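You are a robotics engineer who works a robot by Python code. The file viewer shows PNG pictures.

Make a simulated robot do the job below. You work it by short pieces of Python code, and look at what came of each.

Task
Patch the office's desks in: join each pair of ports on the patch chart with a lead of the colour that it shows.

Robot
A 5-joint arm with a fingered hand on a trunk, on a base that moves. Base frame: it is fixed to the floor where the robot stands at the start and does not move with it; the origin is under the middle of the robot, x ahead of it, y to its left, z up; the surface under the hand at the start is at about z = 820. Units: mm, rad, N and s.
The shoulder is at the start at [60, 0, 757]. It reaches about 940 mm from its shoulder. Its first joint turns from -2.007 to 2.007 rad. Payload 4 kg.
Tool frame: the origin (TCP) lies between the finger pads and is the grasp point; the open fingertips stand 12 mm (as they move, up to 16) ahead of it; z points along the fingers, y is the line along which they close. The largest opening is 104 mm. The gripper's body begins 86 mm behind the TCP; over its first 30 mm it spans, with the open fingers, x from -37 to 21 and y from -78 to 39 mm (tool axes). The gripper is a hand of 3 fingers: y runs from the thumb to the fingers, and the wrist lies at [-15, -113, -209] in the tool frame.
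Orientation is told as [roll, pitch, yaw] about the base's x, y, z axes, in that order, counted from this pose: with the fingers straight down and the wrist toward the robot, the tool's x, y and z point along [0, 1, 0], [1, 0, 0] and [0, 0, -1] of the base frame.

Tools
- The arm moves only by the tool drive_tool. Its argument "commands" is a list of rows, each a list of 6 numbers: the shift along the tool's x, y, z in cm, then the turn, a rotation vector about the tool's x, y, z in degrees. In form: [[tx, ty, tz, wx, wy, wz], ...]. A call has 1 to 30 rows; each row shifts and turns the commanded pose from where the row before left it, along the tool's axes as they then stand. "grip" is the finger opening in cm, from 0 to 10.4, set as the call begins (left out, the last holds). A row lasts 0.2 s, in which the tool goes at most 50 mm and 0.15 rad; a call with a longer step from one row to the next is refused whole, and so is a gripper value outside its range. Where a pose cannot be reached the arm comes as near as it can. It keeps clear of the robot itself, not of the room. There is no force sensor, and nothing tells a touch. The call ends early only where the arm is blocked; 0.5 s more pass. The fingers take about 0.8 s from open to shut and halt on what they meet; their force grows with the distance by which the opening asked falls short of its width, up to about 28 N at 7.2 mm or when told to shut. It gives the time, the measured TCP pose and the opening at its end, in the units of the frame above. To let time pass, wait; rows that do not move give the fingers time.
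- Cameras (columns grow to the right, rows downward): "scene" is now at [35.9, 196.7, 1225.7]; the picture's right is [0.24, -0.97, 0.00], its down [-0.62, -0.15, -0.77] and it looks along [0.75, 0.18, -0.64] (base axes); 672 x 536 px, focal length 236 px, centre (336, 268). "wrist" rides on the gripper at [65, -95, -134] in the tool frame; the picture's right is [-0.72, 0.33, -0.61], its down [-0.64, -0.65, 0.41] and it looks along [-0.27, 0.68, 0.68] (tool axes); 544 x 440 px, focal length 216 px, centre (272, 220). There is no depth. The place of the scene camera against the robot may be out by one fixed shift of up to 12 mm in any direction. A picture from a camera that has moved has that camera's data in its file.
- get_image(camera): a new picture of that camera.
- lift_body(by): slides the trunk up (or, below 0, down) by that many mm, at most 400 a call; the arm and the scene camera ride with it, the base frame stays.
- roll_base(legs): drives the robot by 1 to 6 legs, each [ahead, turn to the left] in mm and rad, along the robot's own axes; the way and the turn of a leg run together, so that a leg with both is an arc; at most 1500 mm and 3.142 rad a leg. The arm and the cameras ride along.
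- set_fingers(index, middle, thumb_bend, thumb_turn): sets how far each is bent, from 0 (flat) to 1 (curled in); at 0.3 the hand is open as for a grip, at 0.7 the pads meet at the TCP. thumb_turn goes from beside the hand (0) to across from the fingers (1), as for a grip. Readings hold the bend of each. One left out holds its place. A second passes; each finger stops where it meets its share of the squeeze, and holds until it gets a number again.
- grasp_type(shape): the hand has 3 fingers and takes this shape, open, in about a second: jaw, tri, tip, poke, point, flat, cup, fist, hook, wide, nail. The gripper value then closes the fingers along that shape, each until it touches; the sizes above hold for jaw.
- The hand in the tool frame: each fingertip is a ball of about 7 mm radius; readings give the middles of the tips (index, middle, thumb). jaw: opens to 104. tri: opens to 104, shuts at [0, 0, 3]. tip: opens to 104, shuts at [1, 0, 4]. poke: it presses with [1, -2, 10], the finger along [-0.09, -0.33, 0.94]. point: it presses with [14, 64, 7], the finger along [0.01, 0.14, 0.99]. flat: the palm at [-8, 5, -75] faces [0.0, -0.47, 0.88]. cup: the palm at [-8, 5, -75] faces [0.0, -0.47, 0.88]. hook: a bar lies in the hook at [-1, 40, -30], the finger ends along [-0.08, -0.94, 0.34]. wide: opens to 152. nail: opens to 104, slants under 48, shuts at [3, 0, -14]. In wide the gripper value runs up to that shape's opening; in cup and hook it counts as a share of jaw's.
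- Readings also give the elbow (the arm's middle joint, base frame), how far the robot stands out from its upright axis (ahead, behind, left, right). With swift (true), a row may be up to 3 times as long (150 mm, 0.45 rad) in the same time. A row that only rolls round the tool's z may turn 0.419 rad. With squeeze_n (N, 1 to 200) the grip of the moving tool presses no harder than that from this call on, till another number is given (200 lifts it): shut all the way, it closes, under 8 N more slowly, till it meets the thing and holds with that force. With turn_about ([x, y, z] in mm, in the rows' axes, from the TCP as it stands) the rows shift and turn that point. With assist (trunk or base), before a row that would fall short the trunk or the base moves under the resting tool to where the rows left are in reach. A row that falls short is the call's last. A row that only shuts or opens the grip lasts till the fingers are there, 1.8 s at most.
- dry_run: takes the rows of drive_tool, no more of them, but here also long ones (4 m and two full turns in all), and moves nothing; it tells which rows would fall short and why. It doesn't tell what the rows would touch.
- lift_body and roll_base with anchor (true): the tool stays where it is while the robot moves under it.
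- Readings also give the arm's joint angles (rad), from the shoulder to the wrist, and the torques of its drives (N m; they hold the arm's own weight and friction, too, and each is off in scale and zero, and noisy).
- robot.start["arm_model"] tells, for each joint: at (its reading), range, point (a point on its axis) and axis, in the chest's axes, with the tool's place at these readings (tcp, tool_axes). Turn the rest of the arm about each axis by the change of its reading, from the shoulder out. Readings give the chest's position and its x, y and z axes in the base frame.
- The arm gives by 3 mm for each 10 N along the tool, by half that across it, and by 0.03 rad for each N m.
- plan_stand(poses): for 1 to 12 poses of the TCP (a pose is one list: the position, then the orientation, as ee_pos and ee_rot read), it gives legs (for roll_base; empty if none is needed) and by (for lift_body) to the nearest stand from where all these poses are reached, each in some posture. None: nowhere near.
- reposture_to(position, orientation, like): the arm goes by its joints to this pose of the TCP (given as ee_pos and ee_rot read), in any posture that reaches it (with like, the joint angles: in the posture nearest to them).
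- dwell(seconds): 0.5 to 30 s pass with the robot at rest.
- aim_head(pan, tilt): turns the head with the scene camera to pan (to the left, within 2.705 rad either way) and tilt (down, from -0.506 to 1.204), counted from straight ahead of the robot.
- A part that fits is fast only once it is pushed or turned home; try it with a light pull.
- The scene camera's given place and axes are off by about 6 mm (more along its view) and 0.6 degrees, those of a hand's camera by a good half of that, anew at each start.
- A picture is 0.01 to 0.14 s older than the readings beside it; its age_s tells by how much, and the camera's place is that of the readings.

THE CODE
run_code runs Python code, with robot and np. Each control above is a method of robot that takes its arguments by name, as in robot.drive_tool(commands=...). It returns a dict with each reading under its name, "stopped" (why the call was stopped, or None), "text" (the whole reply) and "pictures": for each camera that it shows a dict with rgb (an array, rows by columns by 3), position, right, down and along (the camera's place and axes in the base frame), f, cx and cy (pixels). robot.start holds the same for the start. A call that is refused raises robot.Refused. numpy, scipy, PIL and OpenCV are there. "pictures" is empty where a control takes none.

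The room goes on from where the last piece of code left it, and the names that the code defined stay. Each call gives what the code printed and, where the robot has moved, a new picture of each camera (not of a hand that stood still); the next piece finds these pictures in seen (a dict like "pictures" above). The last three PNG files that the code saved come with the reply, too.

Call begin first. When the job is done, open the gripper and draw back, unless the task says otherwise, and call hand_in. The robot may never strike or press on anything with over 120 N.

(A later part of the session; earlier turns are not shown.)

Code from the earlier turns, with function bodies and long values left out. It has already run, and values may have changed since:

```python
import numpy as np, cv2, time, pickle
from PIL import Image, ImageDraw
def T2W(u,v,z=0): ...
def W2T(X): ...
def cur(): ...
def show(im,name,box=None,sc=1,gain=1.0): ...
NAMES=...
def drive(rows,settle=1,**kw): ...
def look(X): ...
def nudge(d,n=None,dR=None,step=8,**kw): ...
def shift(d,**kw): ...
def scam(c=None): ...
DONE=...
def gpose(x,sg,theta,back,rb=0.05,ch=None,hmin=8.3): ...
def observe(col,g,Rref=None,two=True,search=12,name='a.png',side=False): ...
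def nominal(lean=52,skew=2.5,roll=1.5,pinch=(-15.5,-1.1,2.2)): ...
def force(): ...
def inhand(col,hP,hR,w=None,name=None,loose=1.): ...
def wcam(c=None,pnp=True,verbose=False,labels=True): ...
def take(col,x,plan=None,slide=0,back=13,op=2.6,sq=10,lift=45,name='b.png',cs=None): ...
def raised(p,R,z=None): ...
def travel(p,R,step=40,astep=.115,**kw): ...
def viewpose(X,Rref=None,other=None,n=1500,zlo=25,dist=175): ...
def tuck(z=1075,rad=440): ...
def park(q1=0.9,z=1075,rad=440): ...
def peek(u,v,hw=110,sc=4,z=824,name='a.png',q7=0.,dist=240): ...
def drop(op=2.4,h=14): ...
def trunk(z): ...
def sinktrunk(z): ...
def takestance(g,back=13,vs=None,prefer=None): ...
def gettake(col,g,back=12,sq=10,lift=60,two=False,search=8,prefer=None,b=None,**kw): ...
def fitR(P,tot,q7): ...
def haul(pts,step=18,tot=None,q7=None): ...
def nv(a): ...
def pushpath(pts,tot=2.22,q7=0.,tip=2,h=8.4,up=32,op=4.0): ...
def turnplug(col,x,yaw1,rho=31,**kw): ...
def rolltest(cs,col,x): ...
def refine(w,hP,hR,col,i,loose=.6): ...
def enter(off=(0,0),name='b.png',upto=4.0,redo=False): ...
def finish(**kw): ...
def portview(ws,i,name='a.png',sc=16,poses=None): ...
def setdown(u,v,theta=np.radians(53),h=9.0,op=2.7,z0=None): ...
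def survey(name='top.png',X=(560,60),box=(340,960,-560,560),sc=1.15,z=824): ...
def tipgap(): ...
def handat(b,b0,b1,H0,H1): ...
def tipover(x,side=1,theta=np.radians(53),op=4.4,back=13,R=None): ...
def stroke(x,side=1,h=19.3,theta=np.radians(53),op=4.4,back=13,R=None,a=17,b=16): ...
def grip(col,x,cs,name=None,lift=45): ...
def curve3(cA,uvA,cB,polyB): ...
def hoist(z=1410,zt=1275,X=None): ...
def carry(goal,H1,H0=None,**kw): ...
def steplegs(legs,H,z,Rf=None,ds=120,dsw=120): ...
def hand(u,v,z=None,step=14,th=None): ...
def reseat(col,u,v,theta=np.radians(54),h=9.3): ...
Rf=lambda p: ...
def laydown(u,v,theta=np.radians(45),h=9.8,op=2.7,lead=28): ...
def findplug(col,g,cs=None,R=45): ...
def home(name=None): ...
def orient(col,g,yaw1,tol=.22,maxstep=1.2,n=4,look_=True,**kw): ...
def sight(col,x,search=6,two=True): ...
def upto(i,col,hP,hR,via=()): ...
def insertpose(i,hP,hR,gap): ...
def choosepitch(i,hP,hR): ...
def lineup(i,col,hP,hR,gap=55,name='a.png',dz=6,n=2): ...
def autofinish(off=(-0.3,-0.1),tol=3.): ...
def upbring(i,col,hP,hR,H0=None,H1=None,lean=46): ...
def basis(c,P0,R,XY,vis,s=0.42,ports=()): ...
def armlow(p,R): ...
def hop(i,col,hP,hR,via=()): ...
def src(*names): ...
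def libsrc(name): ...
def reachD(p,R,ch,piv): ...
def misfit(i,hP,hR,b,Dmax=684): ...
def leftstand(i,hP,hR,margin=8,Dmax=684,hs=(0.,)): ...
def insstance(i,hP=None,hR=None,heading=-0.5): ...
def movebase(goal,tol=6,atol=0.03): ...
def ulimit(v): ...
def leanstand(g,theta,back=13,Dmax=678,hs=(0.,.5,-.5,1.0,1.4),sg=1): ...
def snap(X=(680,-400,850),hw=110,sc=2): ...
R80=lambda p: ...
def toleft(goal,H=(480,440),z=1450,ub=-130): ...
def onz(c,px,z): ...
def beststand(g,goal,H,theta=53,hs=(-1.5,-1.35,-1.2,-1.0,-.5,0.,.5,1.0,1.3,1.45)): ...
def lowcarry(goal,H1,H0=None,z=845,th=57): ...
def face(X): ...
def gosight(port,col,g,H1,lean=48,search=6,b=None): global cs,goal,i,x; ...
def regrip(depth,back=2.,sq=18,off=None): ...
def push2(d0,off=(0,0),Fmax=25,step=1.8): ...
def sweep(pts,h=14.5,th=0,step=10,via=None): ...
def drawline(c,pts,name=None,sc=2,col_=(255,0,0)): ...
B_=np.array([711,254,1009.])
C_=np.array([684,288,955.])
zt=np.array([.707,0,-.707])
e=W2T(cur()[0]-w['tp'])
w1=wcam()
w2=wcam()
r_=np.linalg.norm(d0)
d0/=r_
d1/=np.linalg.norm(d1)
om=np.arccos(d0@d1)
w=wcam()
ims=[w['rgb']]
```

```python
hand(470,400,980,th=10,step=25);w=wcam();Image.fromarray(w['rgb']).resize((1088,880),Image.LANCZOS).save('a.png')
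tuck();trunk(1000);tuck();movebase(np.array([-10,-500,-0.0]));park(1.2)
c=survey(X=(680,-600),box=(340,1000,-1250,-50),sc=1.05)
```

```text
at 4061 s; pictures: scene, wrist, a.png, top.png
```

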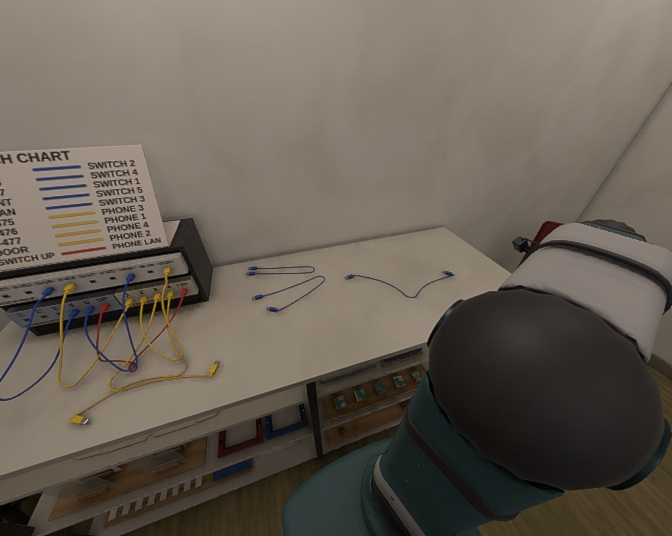

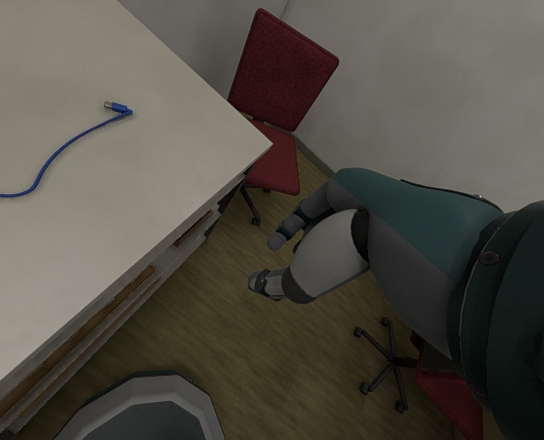

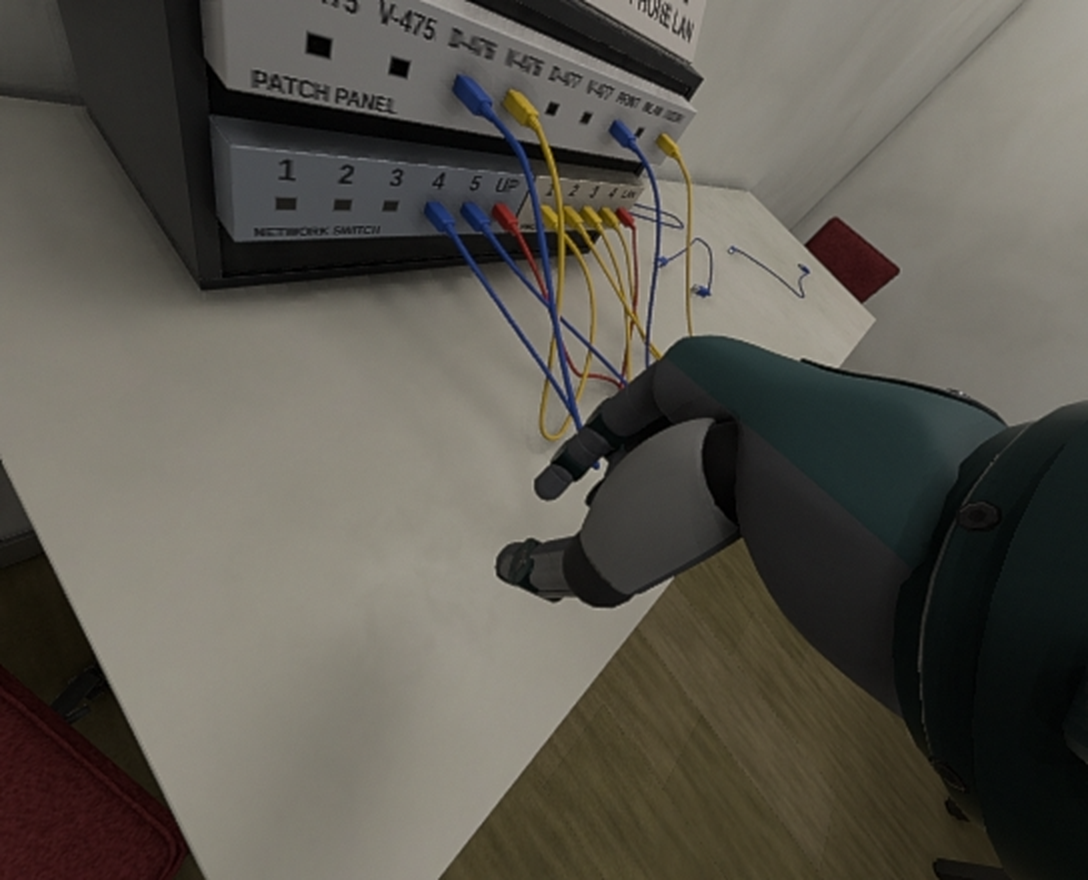

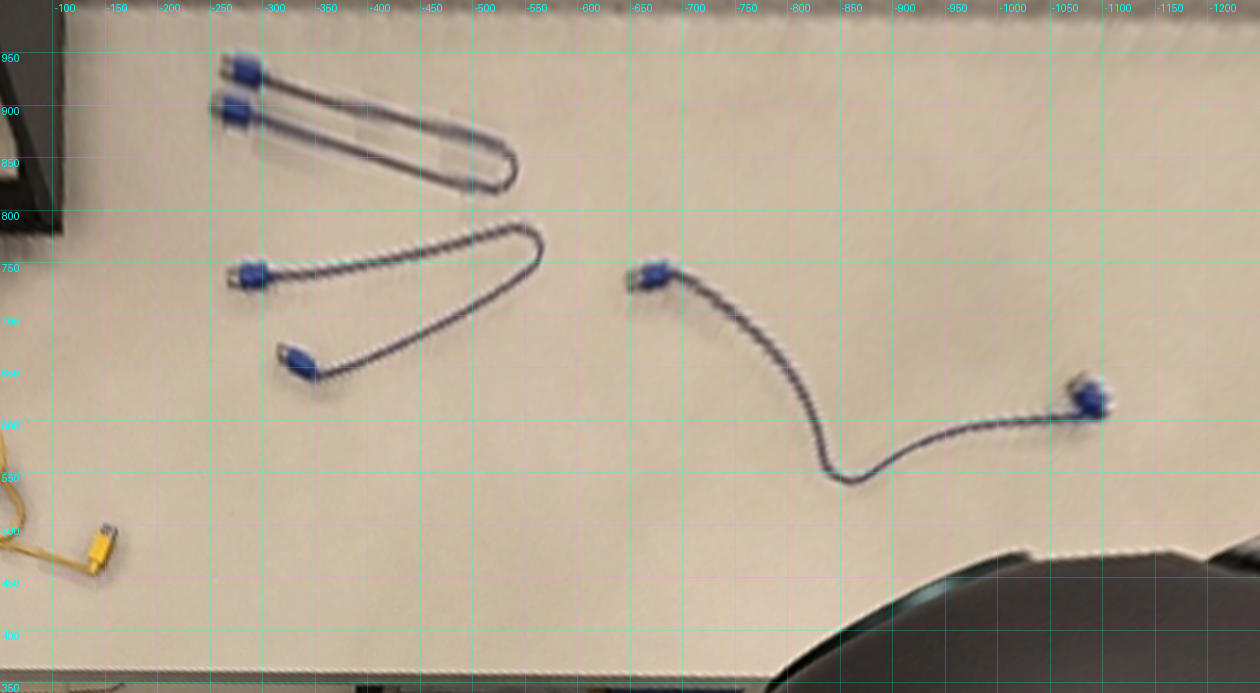

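```python
g=np.array([728,-275,np.radians(93),0,0,0])
for th_ in(25,30,35): print(th_,[np.round(b,1).tolist() for b in leanstand(g,th_)])
b=[b for b in leanstand(g,28) if b[2]>=0][0];print(b)
tuck();movebase(b);face(g);th=np.radians(28)
x,cs=observe('b',g,Rref=gpose(g,1,th,14)[1],two=True,search=6)
print(np.degrees(gpose(x,1,th,14,0.)[2]))
```

```text
25 [[25.0, -736.3, 0.0], [30.0, -766.5, 0.5], [30.0, -709.0, -0.5], [25.0, -804.2, 1.0]]
30 [[50.0, -793.0, 0.0], [60.0, -819.8, 0.5], [60.0, -762.3, -0.5]]
35 [[60.0, -854.2, 0.0], [60.0, -889.2, 0.5], [60.0, -831.6, -0.5]]
[  40.    -771.322    0.   ]
plug [ 726.7 -275.8] yaw 92.7 lift -0.3 pitch -1.0 roll 2.9 rms 0.08
-0.23613003607560748
at 4081 s; pictures: scene, wrist, a.png
```

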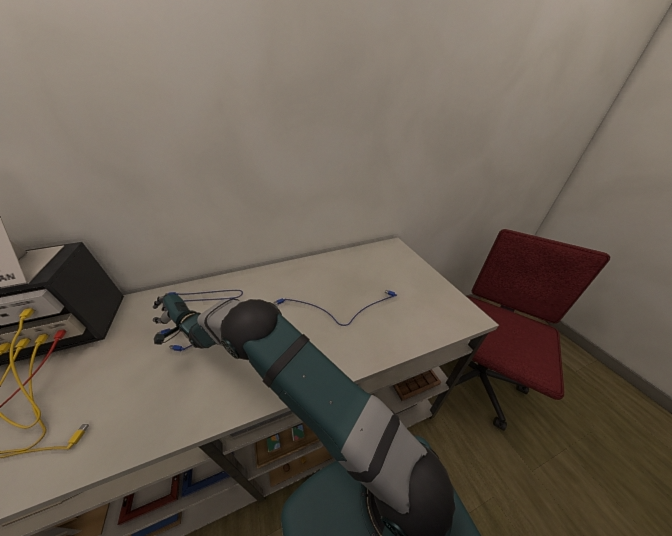

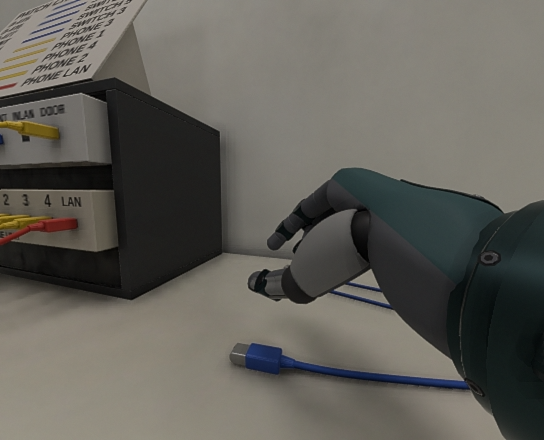

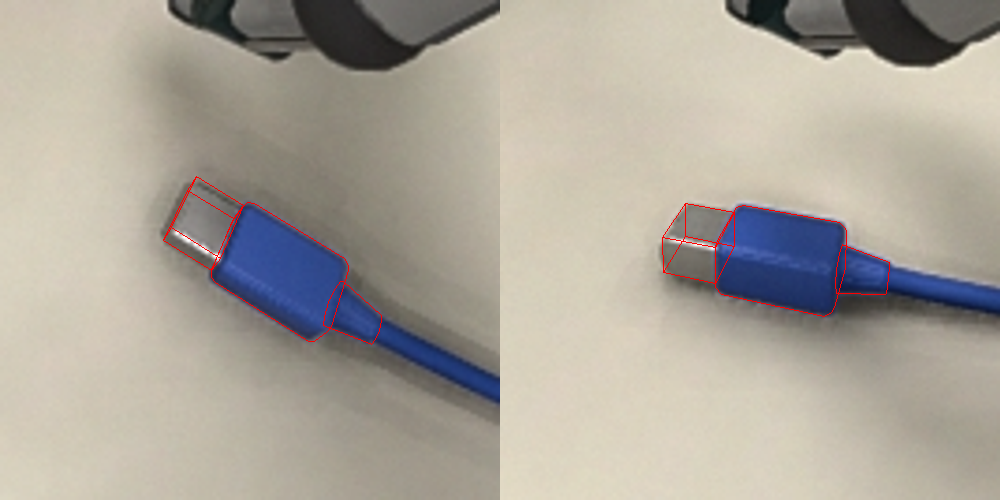

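```python
x[3]=0.;x[5]*=.3;sk=gpose(x,1,th,13,0.)[2]
hP,hR=take('b',x,plan=(0,1,th,sk),back=13,op=2.6,lift=40);print(tipgap())
assert tipgap()>24
hand(700,-340,980,step=14,th=50);hand(670,-400,1120,step=14,th=75);trunk(1320);hand(640,-420,1450,step=14,th=80)
look(T2W(650,-400,1100));show(snap((650,-420,1150),hw=130,sc=3),'a.png');print(tipgap())
```

```text
take sg 1 lean 28 skew 1
off [0.277 0.146 0.197] wrist 0.23
opening 13.4
opening 12.3
24.8
24.9
at 4103 s; pictures: scene, wrist, b.png, a.png
```

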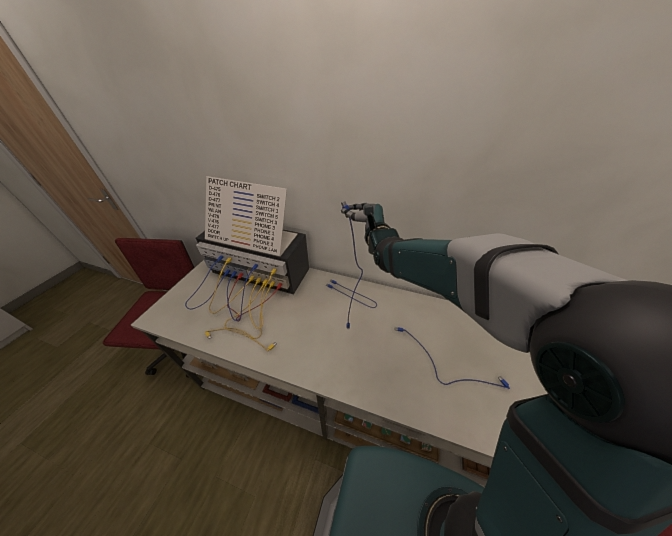

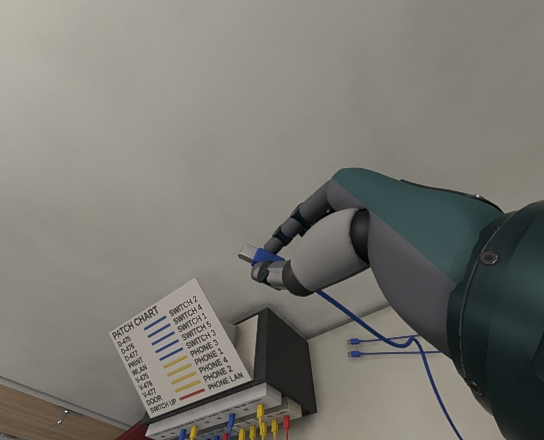

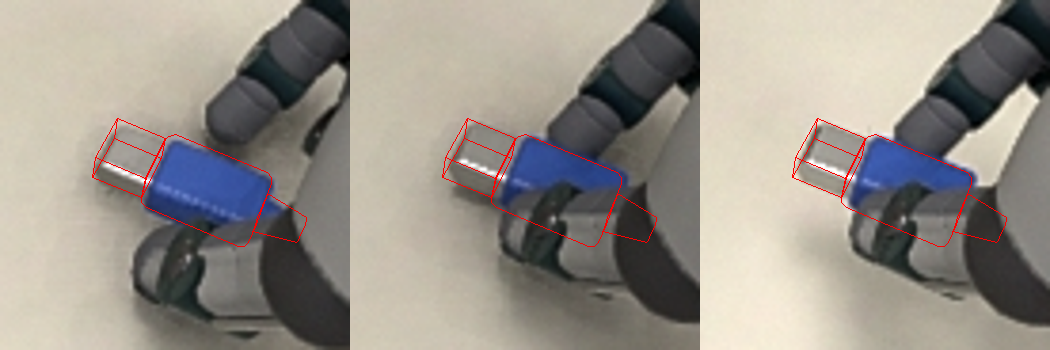

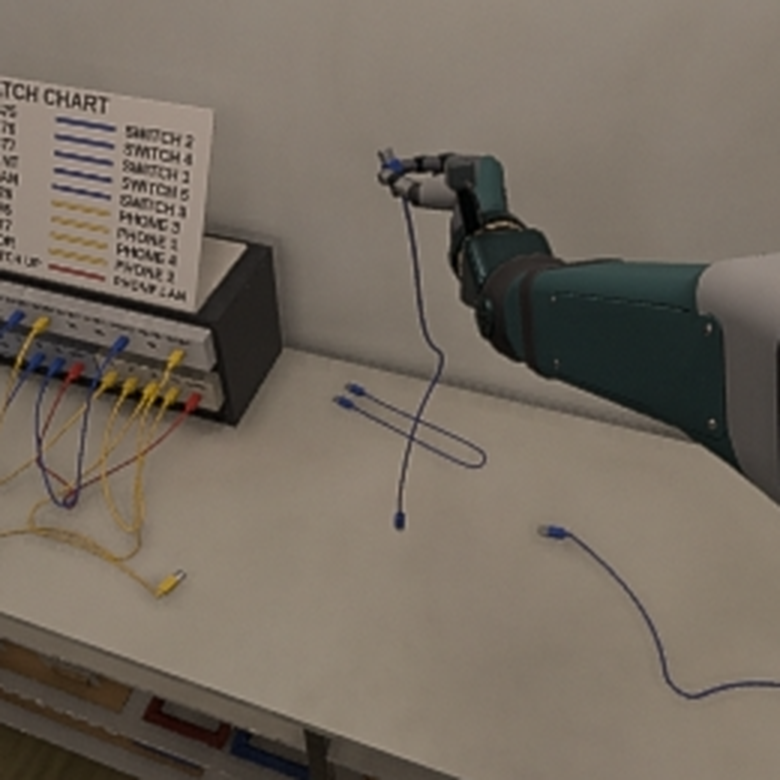

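```python
i=NAMES.index('S3');goal=insstance(i,*nominal(50,0));print(goal)
steplegs([(-150,0)],(560,-450),1450,Rf=R80,ds=160)
toleft(goal,H=(490,460))
hand(490,460,1420,th=58,step=10);trunk(1290);drive([[0]*6]*5)
w=wcam();print(tipgap())
```

```text
[ 22.157 847.023   0.   ]
[-142.121  403.221    1.605] [ 482.092  472.284 1449.6  ]
goto off by [ 5.347 -1.984  1.4  ] 0.007
[ 22.315 846.921  -0.012] 8.472301347783514 24.1
22.9
at 4221 s; pictures: scene, wrist
```

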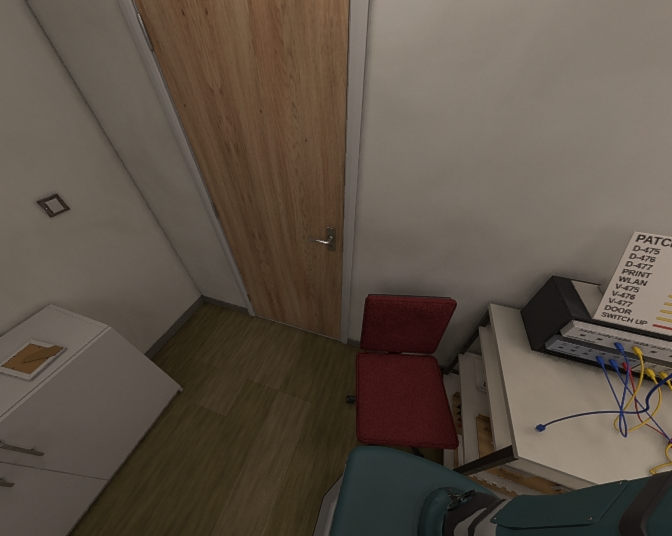

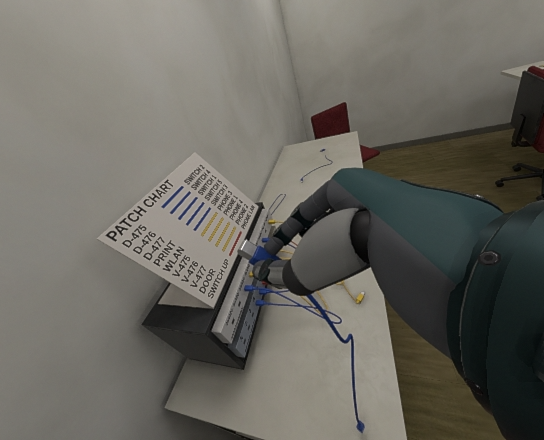

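```python
print(onz(w,(361,426),860))
def layout(dv=0,du=0,end=(690,385)):
    ims=[]
    hand(510+du,470+dv,1365,th=58,step=10);hand(510+du,425+dv,1335,th=58,step=10);hand(505+du,340+dv,1295,th=58,step=10);ims.append(scam()['rgb'][250:536,400:672])
    hand(510+du,295+dv,1250,th=52,step=10);trunk(1200);ims.append(scam()['rgb'][250:536,400:672])
    hand(535+du,300+dv,1130,th=45,step=10);trunk(1110);ims.append(scam()['rgb'][250:536,400:672])
    hand(595,end[1]-30,1020,th=45,step=10);trunk(1050);hand(645,end[1]-5,960,th=45,step=10);trunk(975);ims.append(scam()['rgb'][250:536,400:672])
    print(tipgap());g=laydown(*end,theta=np.radians(42));print(g);show(np.hstack(ims),'b.png');return g
g=layout()
peek(540,380,hw=200,sc=2.5,dist=300)
```

```text
[445.604 480.345 860.   ]
24.0
[701.88  386.696   0.142]
at 4255 s; pictures: scene, wrist, b.png, a.png
```

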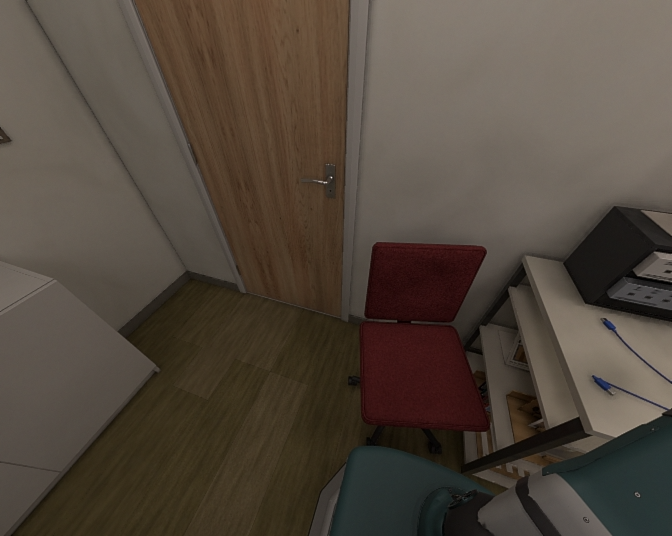

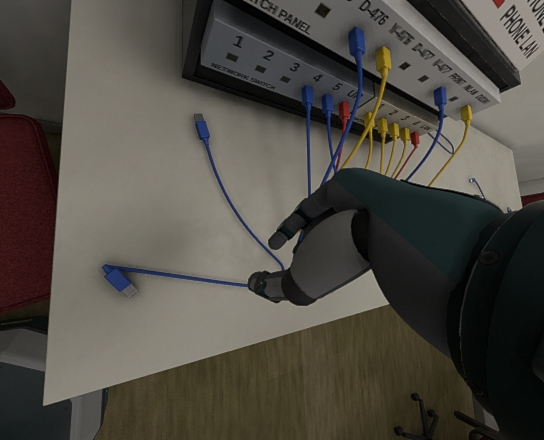

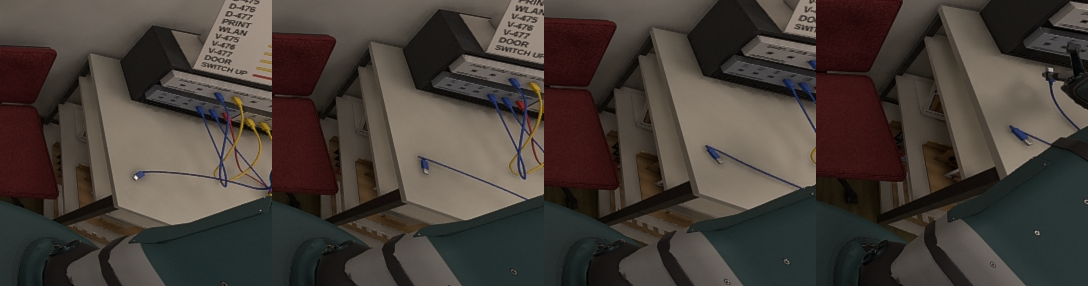

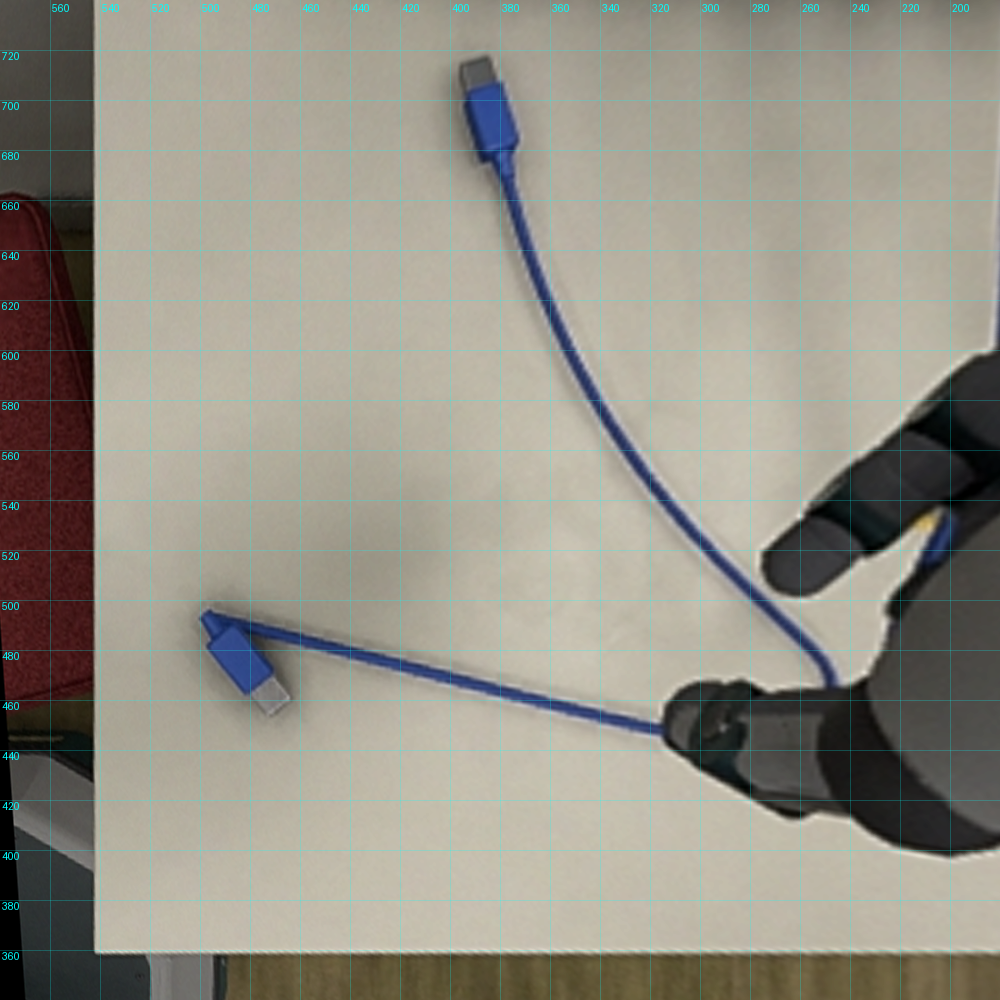

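```python
col='b';g=np.array([706,388,np.radians(14),0,0,0])
x,cs=observe(col,g,Rref=gpose(g,1,np.radians(53),15)[1],search=6);x=rolltest(cs,col,x)
sk=np.degrees(gpose(x,1,np.radians(53),15,0.)[2]);print(x,sk)
assert abs(sk)<12 and abs(x[5])<.2
hP,hR=grip(col,x,cs,lift=14)
hand(690,345,880,step=10,th=56);hand(690,325,918,step=10,th=55)
hP,hR=lineup(i,col,hP,hR,gap=34,dz=2);print(tipgap())
```

```text
plug [702.  387.7] yaw 16.1 lift 0.1 pitch -0.1 roll 3.2 rms 0.08
[(np.float64(0.082), 3), (np.float64(0.095), 111), (np.float64(0.107), -49), (np.float64(0.236), 52)]
[702.003 387.672   0.281   0.077  -0.002   0.055] -14.235079274869019
Traceback (most recent call last):
  File "code267", line 4, in <module>
    assert abs(sk)<12 and abs(x[5])<.2
           ^^^^^^^^^^^^^^^^^^^^^^^^^^^
AssertionError
at 4262 s; pictures: scene, wrist, a.png
```

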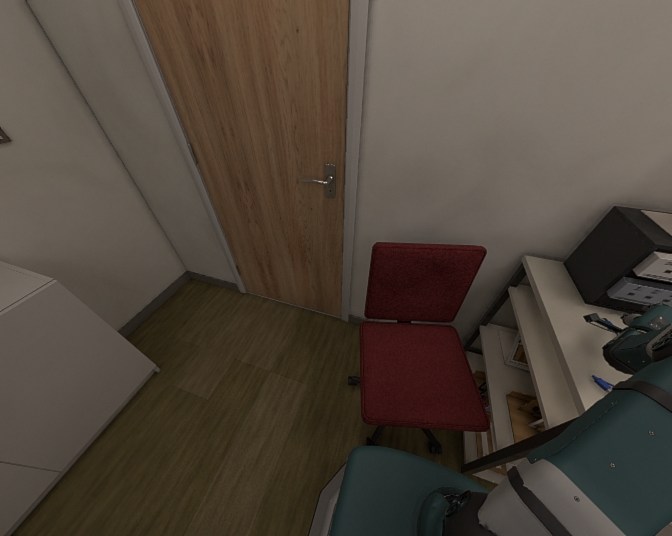

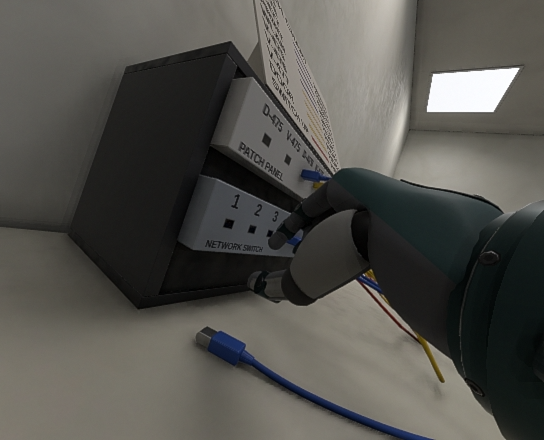

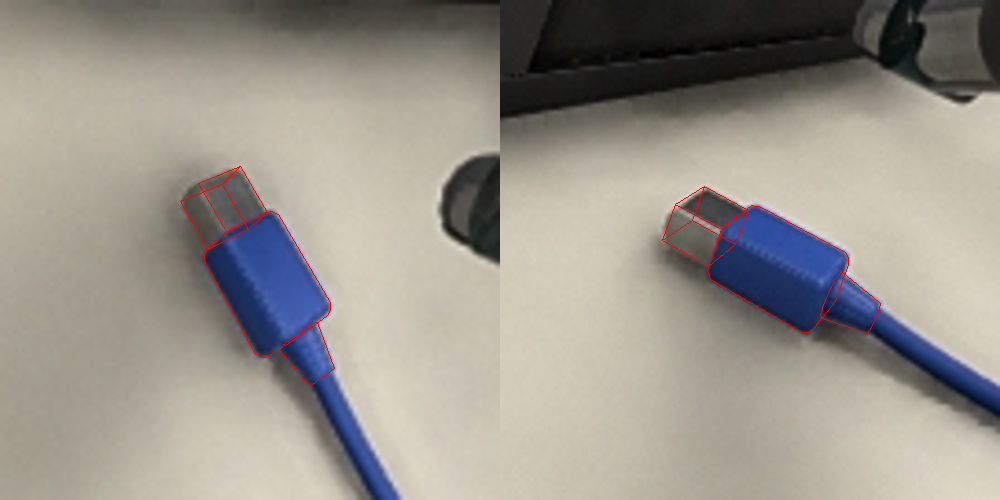

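```python
gosight('S3','b',x,(660,360),lean=50)
sk=np.degrees(gpose(x,1,np.radians(53),15,0.)[2]);assert abs(sk)<6 and abs(x[5])<.2
hP,hR=grip(col,x,cs,lift=14)
lowcarry(goal,(660,365),(665,380))
hand(685,345,880,step=10,th=56);hand(690,325,918,step=10,th=55)
hP,hR=lineup(i,col,hP,hR,gap=34,dz=2);print(tipgap())
```

```text
goal [ 22.157 847.023   0.   ]
[ 15.   722.65  -1.  ] [[0.0, 0.12], [-161.39, 0.0], [0.0, 0.88], [110.0, 0.0]]
plug [702.  387.6] yaw 16.0 lift 0.1 pitch -0.1 roll 2.2 rms 0.09
[(np.float64(0.09), 2), (np.float64(0.127), 109), (np.float64(0.134), -71), (np.float64(0.187), 33)]
[702.  387.6] yaw 16.0 lift 0.1 pitch -0.1 roll 2.2 skew -1.2
skew -1.2 q [-0.519  0.72   1.769 -0.39   1.175]
before closing: pinch [-15.06  -0.36   2.3 ] skew -1.5 roll 0.3 lean 53.3 wrist 1.05
opening 14.5 [[1.6, 10.8, 4.0], [1.2, -14.5, 2.3]]
in hand: pinch [-15.52  -1.5    2.34] skew -2.9 roll -0.6 lean 52.7 rms 10 | prior pinch [-15.02  -1.3    2.3 ] skew 0.1 roll 0.3 lean 53.3
legs [[0.0, 0.12], [-159.88, 0.0], [0.0, 0.88], [110.0, 0.0]]
[ 20.259 846.814   0.008] 9.617287616635224
in hand: pinch [-16.36  -1.28   2.91] skew -1.4 roll -1.0 lean 49.7 rms 15 | prior pinch [-15.03  -1.15   2.3 ] skew 0.1 roll 0.3 lean 53.3
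in hand: pinch [-16.27  -1.21   2.76] skew -1.4 roll -1.2 lean 50.0 rms 15 | prior pinch [-15.03  -1.15   2.3 ] skew 0.1 roll 0.3 lean 53.3
misfit 0.13 roll,pitch(down),yaw [ 0.3 -1.8  0.6] (array([0.765, 1.027, 0.879, 0.2  , 1.155]), True)
25.6
at 4330 s; pictures: scene, wrist, b.png, a.png
```

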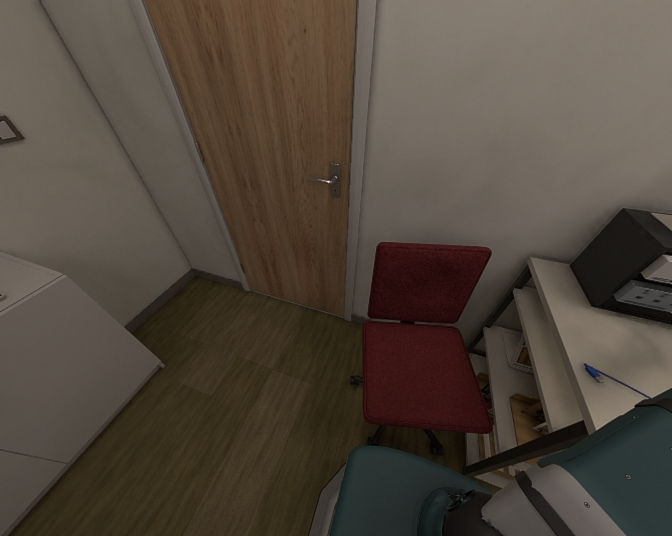

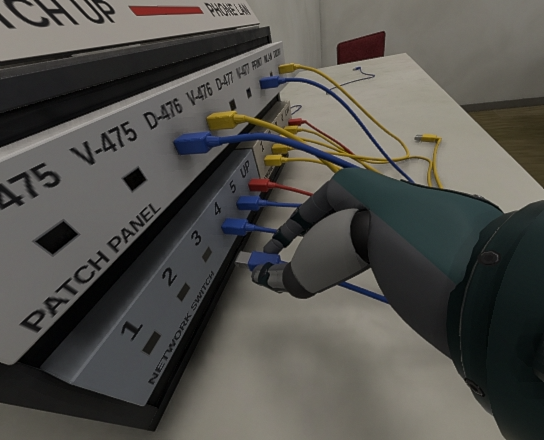

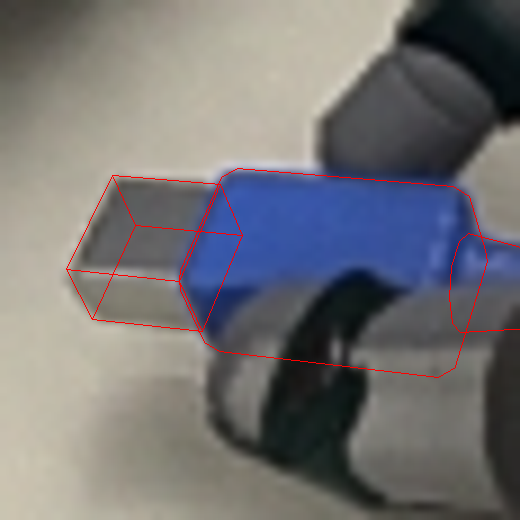

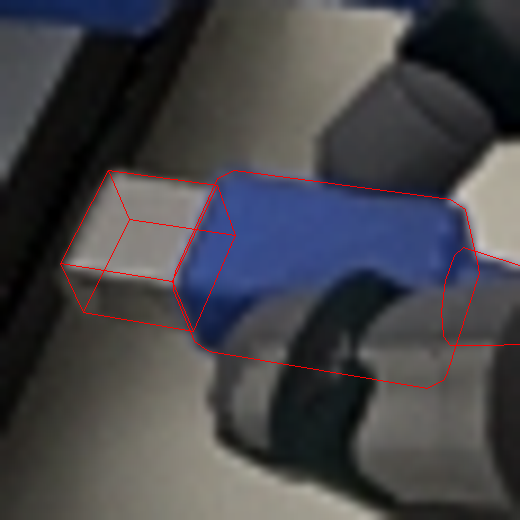

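```python
ok=autofinish(off=(-0.3,0.25));print(ok,DONE)
```

```text
near fit: pinch [-16.26  -1.29   2.97] skew -1.7 roll -0.8 lean 49.4 rms 25 tip moved [0.01 0.24 0.11]
start [-3.098 -0.084  0.308] F -0.1 ports 23 opening 10.5
  [-0.507 -0.506 -0.231] [ 0.008  0.149 -0.437] depth -0.5 F -0.5
  [ 0.943 -0.991 -0.716] [-0.015  0.099 -0.265] depth 1.0 F -0.2
  [ 1.632 -0.572  0.564] [ 0.236  0.807 -1.922] depth 1.4 F 0.8
  [ 2.049 -0.53   0.58 ] [ 0.403  0.775 -1.884] depth 1.7 F 1.5
  [ 4.509 -0.116  1.589] [ 1.152  0.652 -2.924] depth 3.4 F 4.5
  [ 7.4 -0.6  0.9] [ 1.2  0.7 -2.5] depth 6.3 F 5.4 sq 10 gap 25.6
  [ 8.3 -0.4  1.9] [ 1.8  0.9 -3.1] depth 6.5 F 8.6 sq 10 gap 25.3
  [ 9.5 -0.3  2. ] [ 2.2  0.7 -3.5] depth 7.4 F 10.9 sq 14 gap 23.9
  [10.6 -0.6  1.5] [ 2.6  0.6 -3.1] depth 8.1 F 12.7 sq 14 gap 23.9
  [11.8 -0.7  1.8] [ 3.6  0.8 -2.9] depth 8.4 F 17.1 sq 14 gap 24.4
  [15.5  0.1  1. ] [ 3.1  0.4 -2.3] depth 12.6 F 15.0 sq 14 gap 23.8
  [15.8  0.3  1.1] [ 3.2  0.4 -2.5] depth 12.7 F 17.7 sq 14 gap 23.1
pulled with 5.3 N [12.769  1.496 -0.784]
gap to the panel -0.5 -0.1
done
True {'P4': 'y', 'PLAN': 'r', 'S5': 'b', 'SUP': 'r', 'P3': 'y', 'P2': 'y', 'P1': 'y', 'DOOR': 'y', 'PRINT': 'b', 'V476': 'y', 'S4': 'b', 'D476': 'b', 'S3': 'b'}
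at 4349 s; pictures: scene, wrist, a.png, b.png
```

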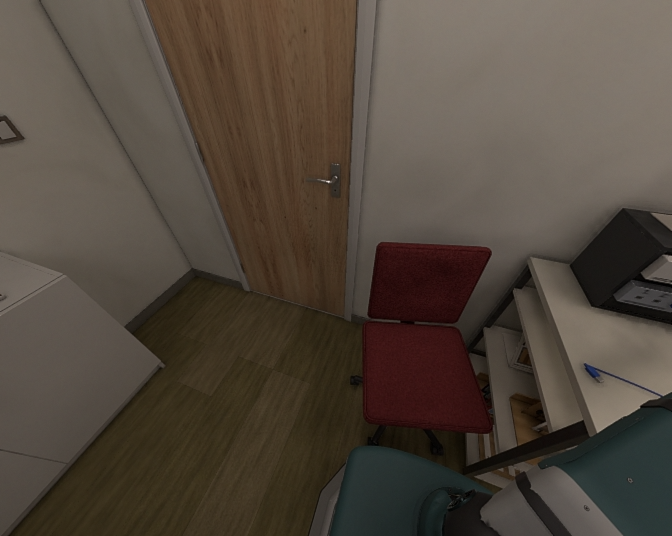

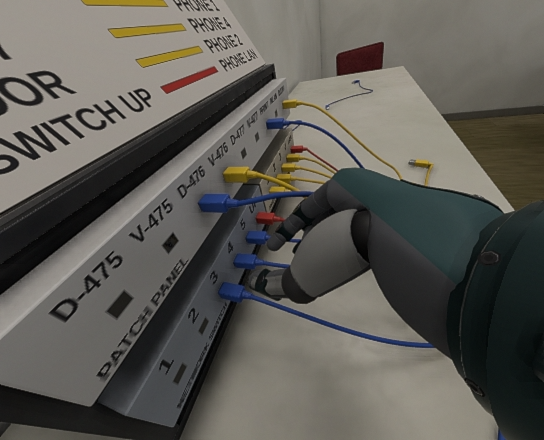

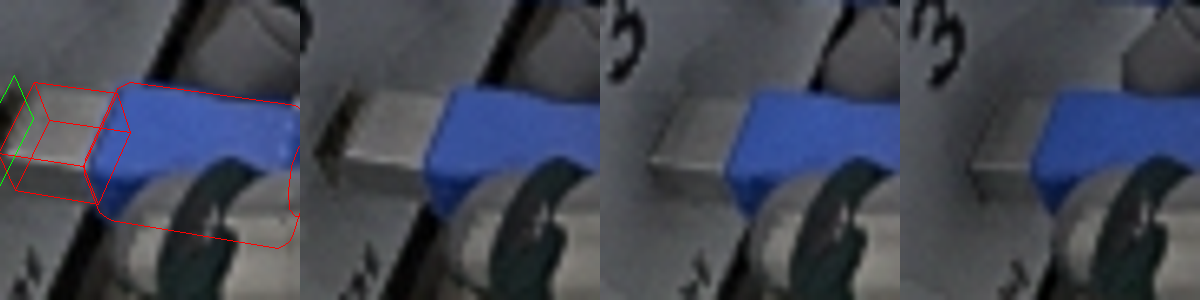

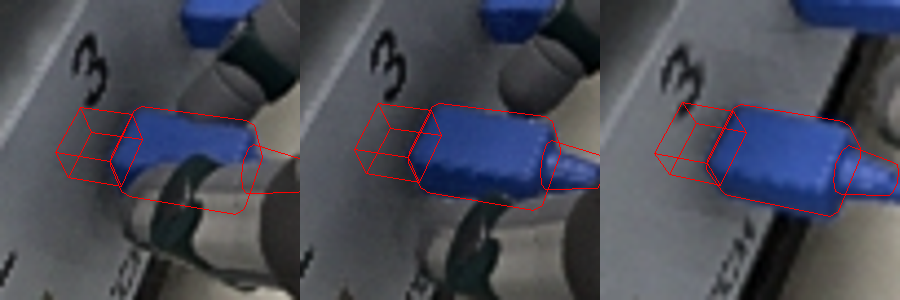

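```python
nudge(T2W(-8,80,0),step=8);w=wcam();im0=w['rgb'];tuck()
peek(510,410,hw=170,sc=3,dist=240)
show(np.hstack([im0,wcam()['rgb']]),'b.png')
```

```text
at 4361 s; pictures: scene, wrist, a.png, b.png
```

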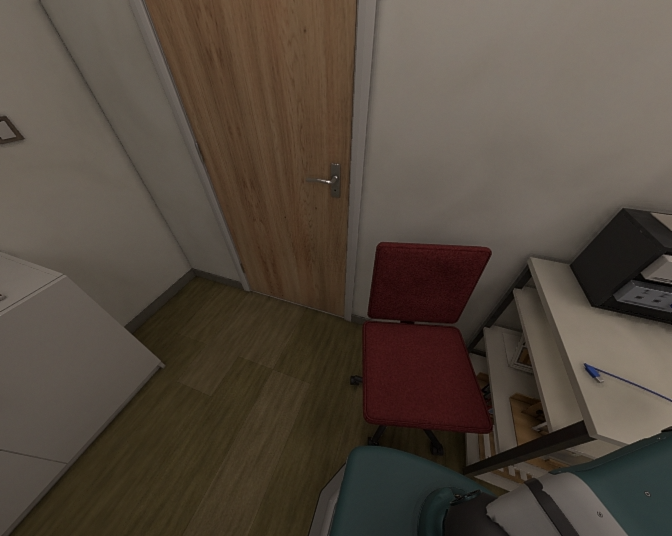

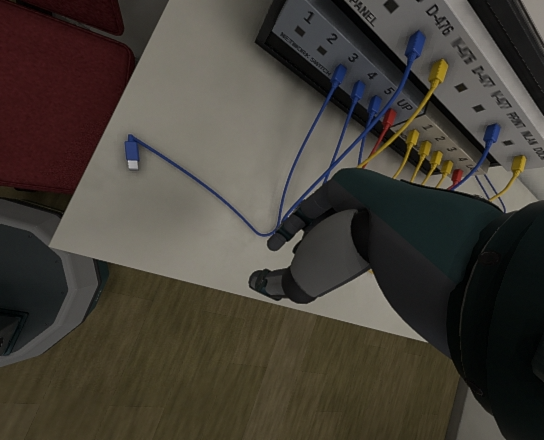

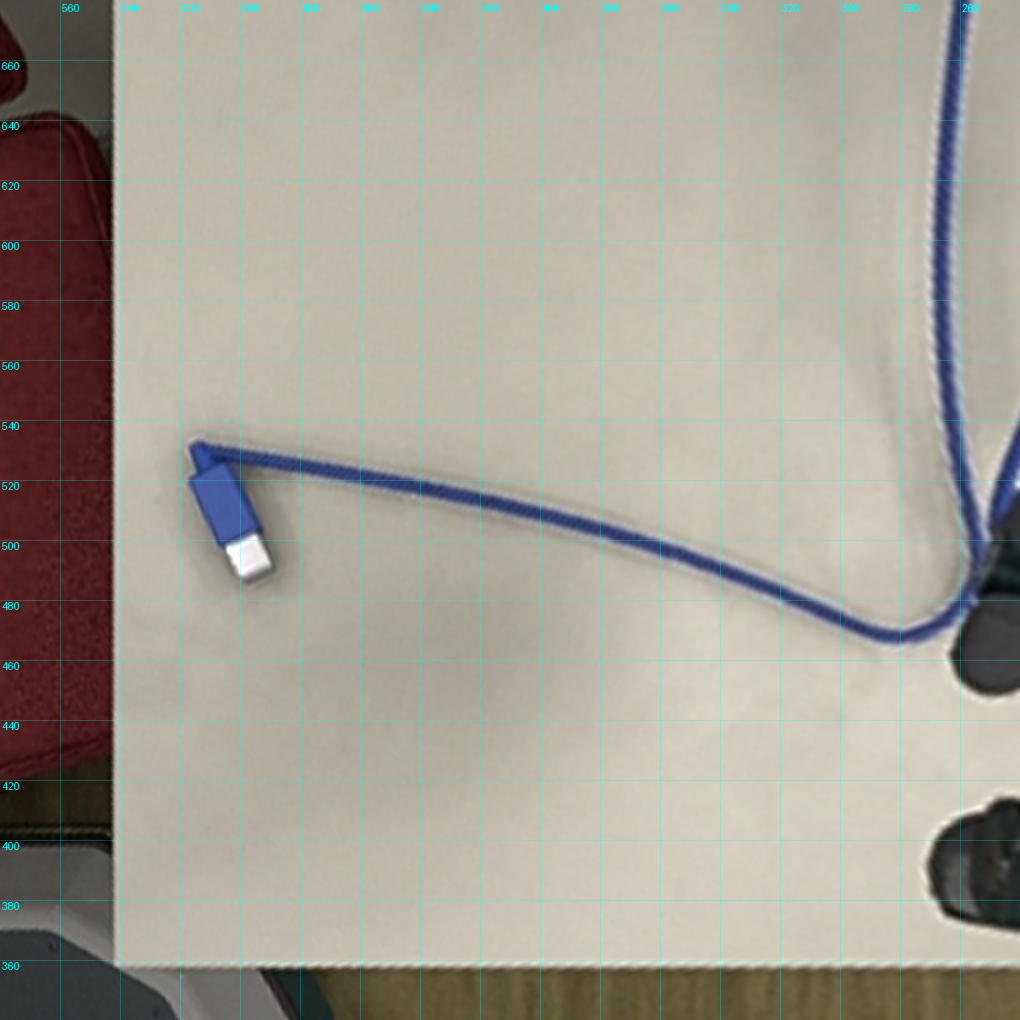

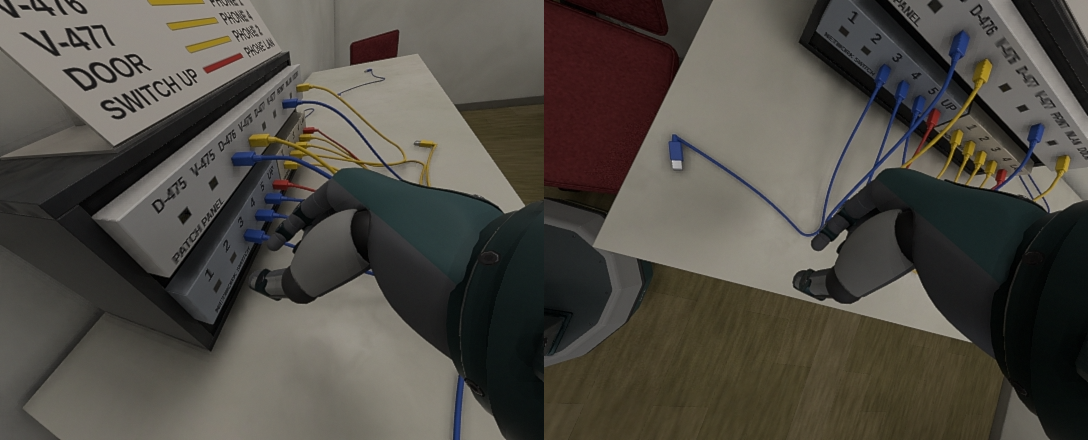

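```python
x=orient('b',[500,501,np.radians(204)],np.radians(72),maxstep=1.3)
print(x[:2],np.degrees(x[2]))
```

```text
found [498.982 498.043] 204.48289445803587 [np.float64(0.2), np.float64(0.2), np.float64(0.2), np.float64(0.21), np.float64(0.4)]
tip at [511.53  482.111 829.761] wrist 0.18
found [507.948 541.454] 123.21572926932265 [np.float64(0.1)]
goto off by [ 4.473  2.069 -1.397] 0.009
tip at [494.361 526.659 830.226] wrist 0.03
found [543.285 544.503] 73.10796453012459 [np.float64(0.06)]
[543.285 544.503] 73.10796453012459
at 4386 s; pictures: scene, wrist, b.png, a.png
```

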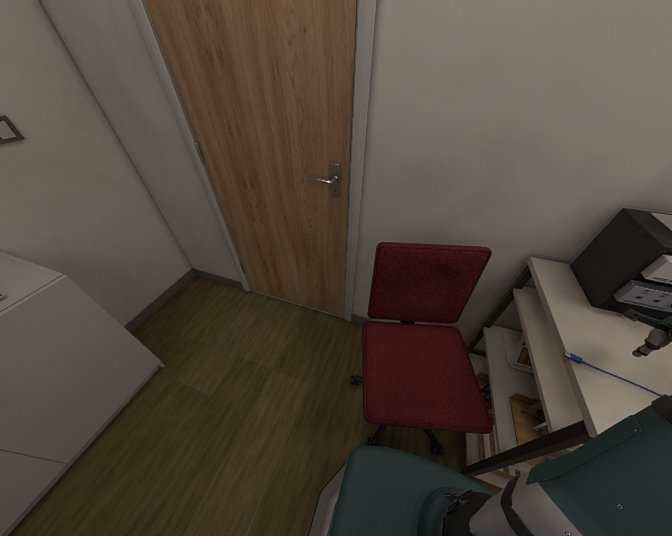

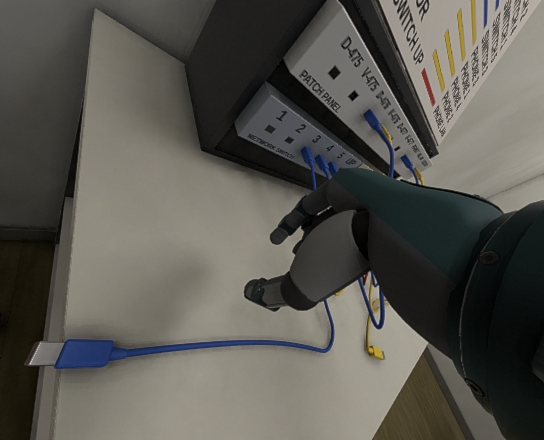

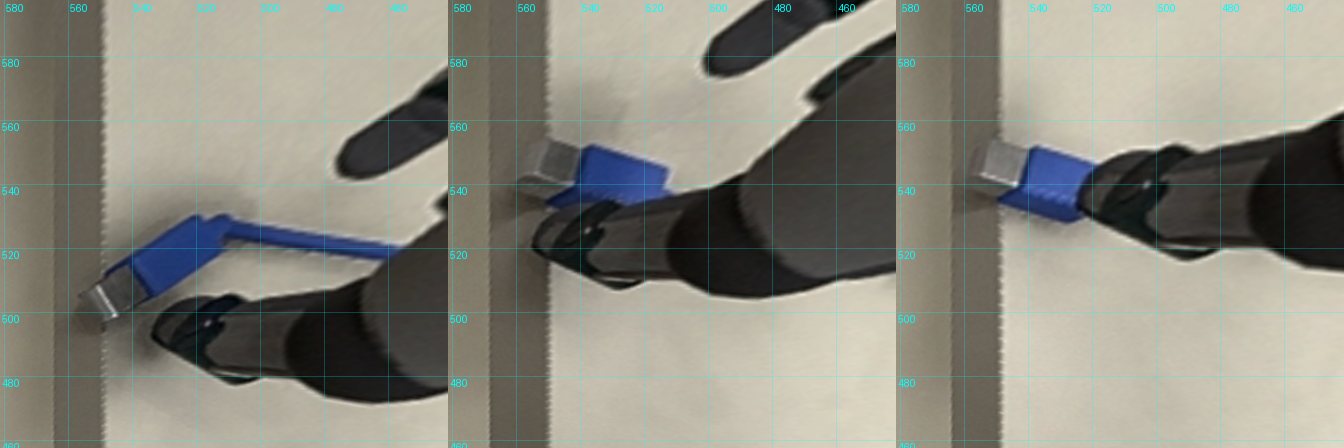

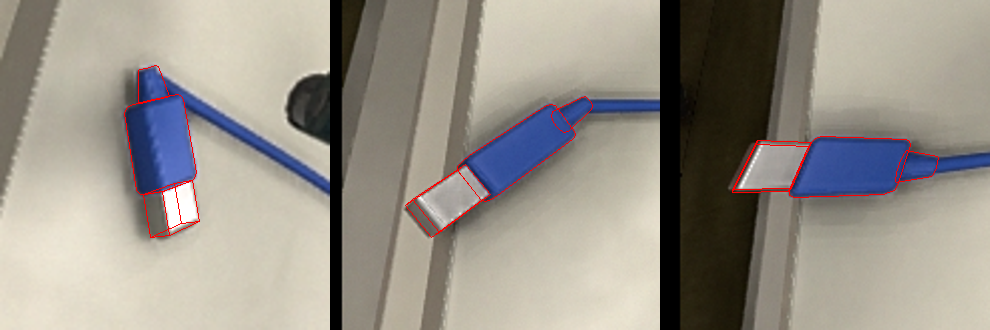

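```python
gosight('WLAN','b',x,(640,430),lean=47)
```

```text
goal [ 60.    611.022  -0.5  ]
[-35.   228.72  -1.  ] [[-300.0, 0.0], [0.0, 1.47], [288.02, 0.0], [0.0, -0.97]]
plug [543.7 544.9] yaw 73.2 lift -0.7 pitch 0.8 roll -0.3 rms 0.07
[(np.float64(0.073), 0), (np.float64(0.095), 0), (np.float64(0.109), 106), (np.float64(0.122), -26)]
[543.7 544.9] yaw 73.2 lift -0.7 pitch 0.8 roll -0.3 skew -0.4
at 4415 s; pictures: scene, wrist, a.png
```

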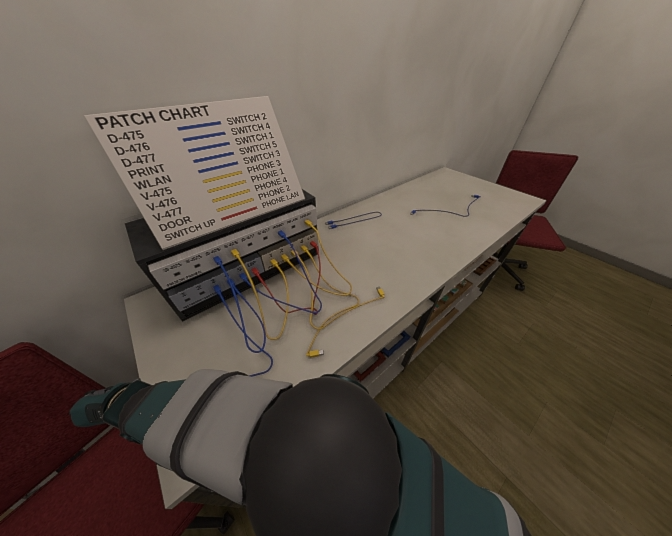

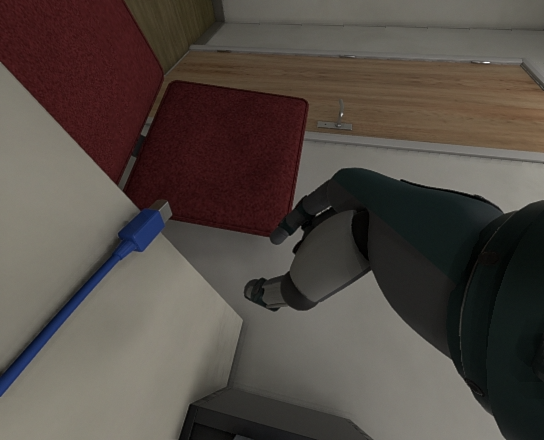

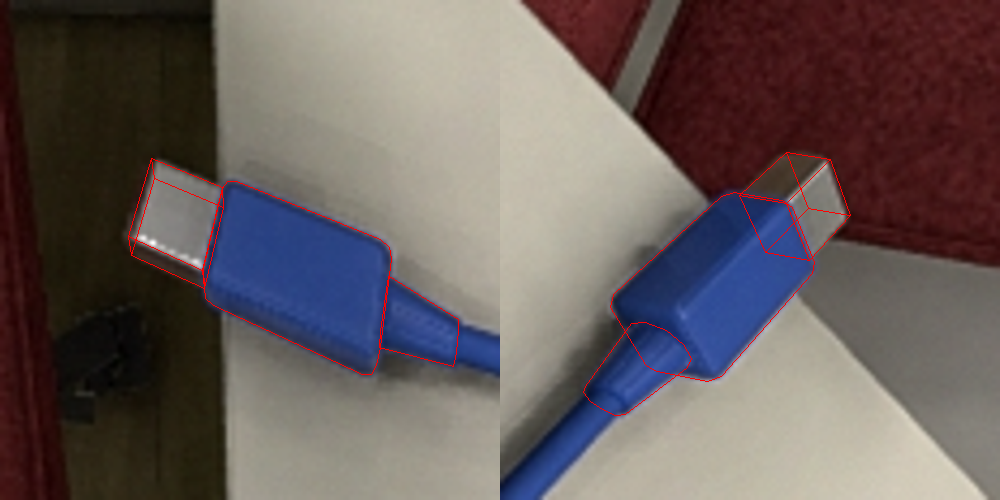

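```python
hP,hR=grip(col,x,cs,lift=14)
lowcarry(goal,(630,450),(575,500))
hand(640,440,850,step=12,th=57)
hP,hR,w=inhand(col,hP,hR,name='a.png');print(tipgap())
```

```text
skew -0.4 q [-1.526  0.622  2.002 -0.567  1.152]
before closing: pinch [-15.2    0.38   3.24] skew -0.5 roll -0.4 lean 52.8 wrist 1.21
opening 12.8 [[0.7, 13.2, 4.0], [0.9, -13.9, 3.5]]
in hand: pinch [-14.84   0.51   3.19] skew 0.9 roll -1.5 lean 55.6 rms 18 | prior pinch [-15.2    0.2    3.24] skew 0.5 roll -0.4 lean 52.8
legs [[-50.0, 0.0], [0.0, -0.25], [-229.52, 0.0], [0.0, -0.37], [-219.27, 0.0], [0.0, 1.14], [200.0, 0.0]]
[ 58.525 613.943  -0.493] 21.261993491291264
in hand: pinch [-15.67   0.35   2.67] skew 1.1 roll 1.7 lean 54.8 rms 13 | prior pinch [-15.19  -0.35   3.24] skew 0.5 roll -0.4 lean 52.8
24.4
at 4482 s; pictures: scene, wrist, b.png, a.png
```

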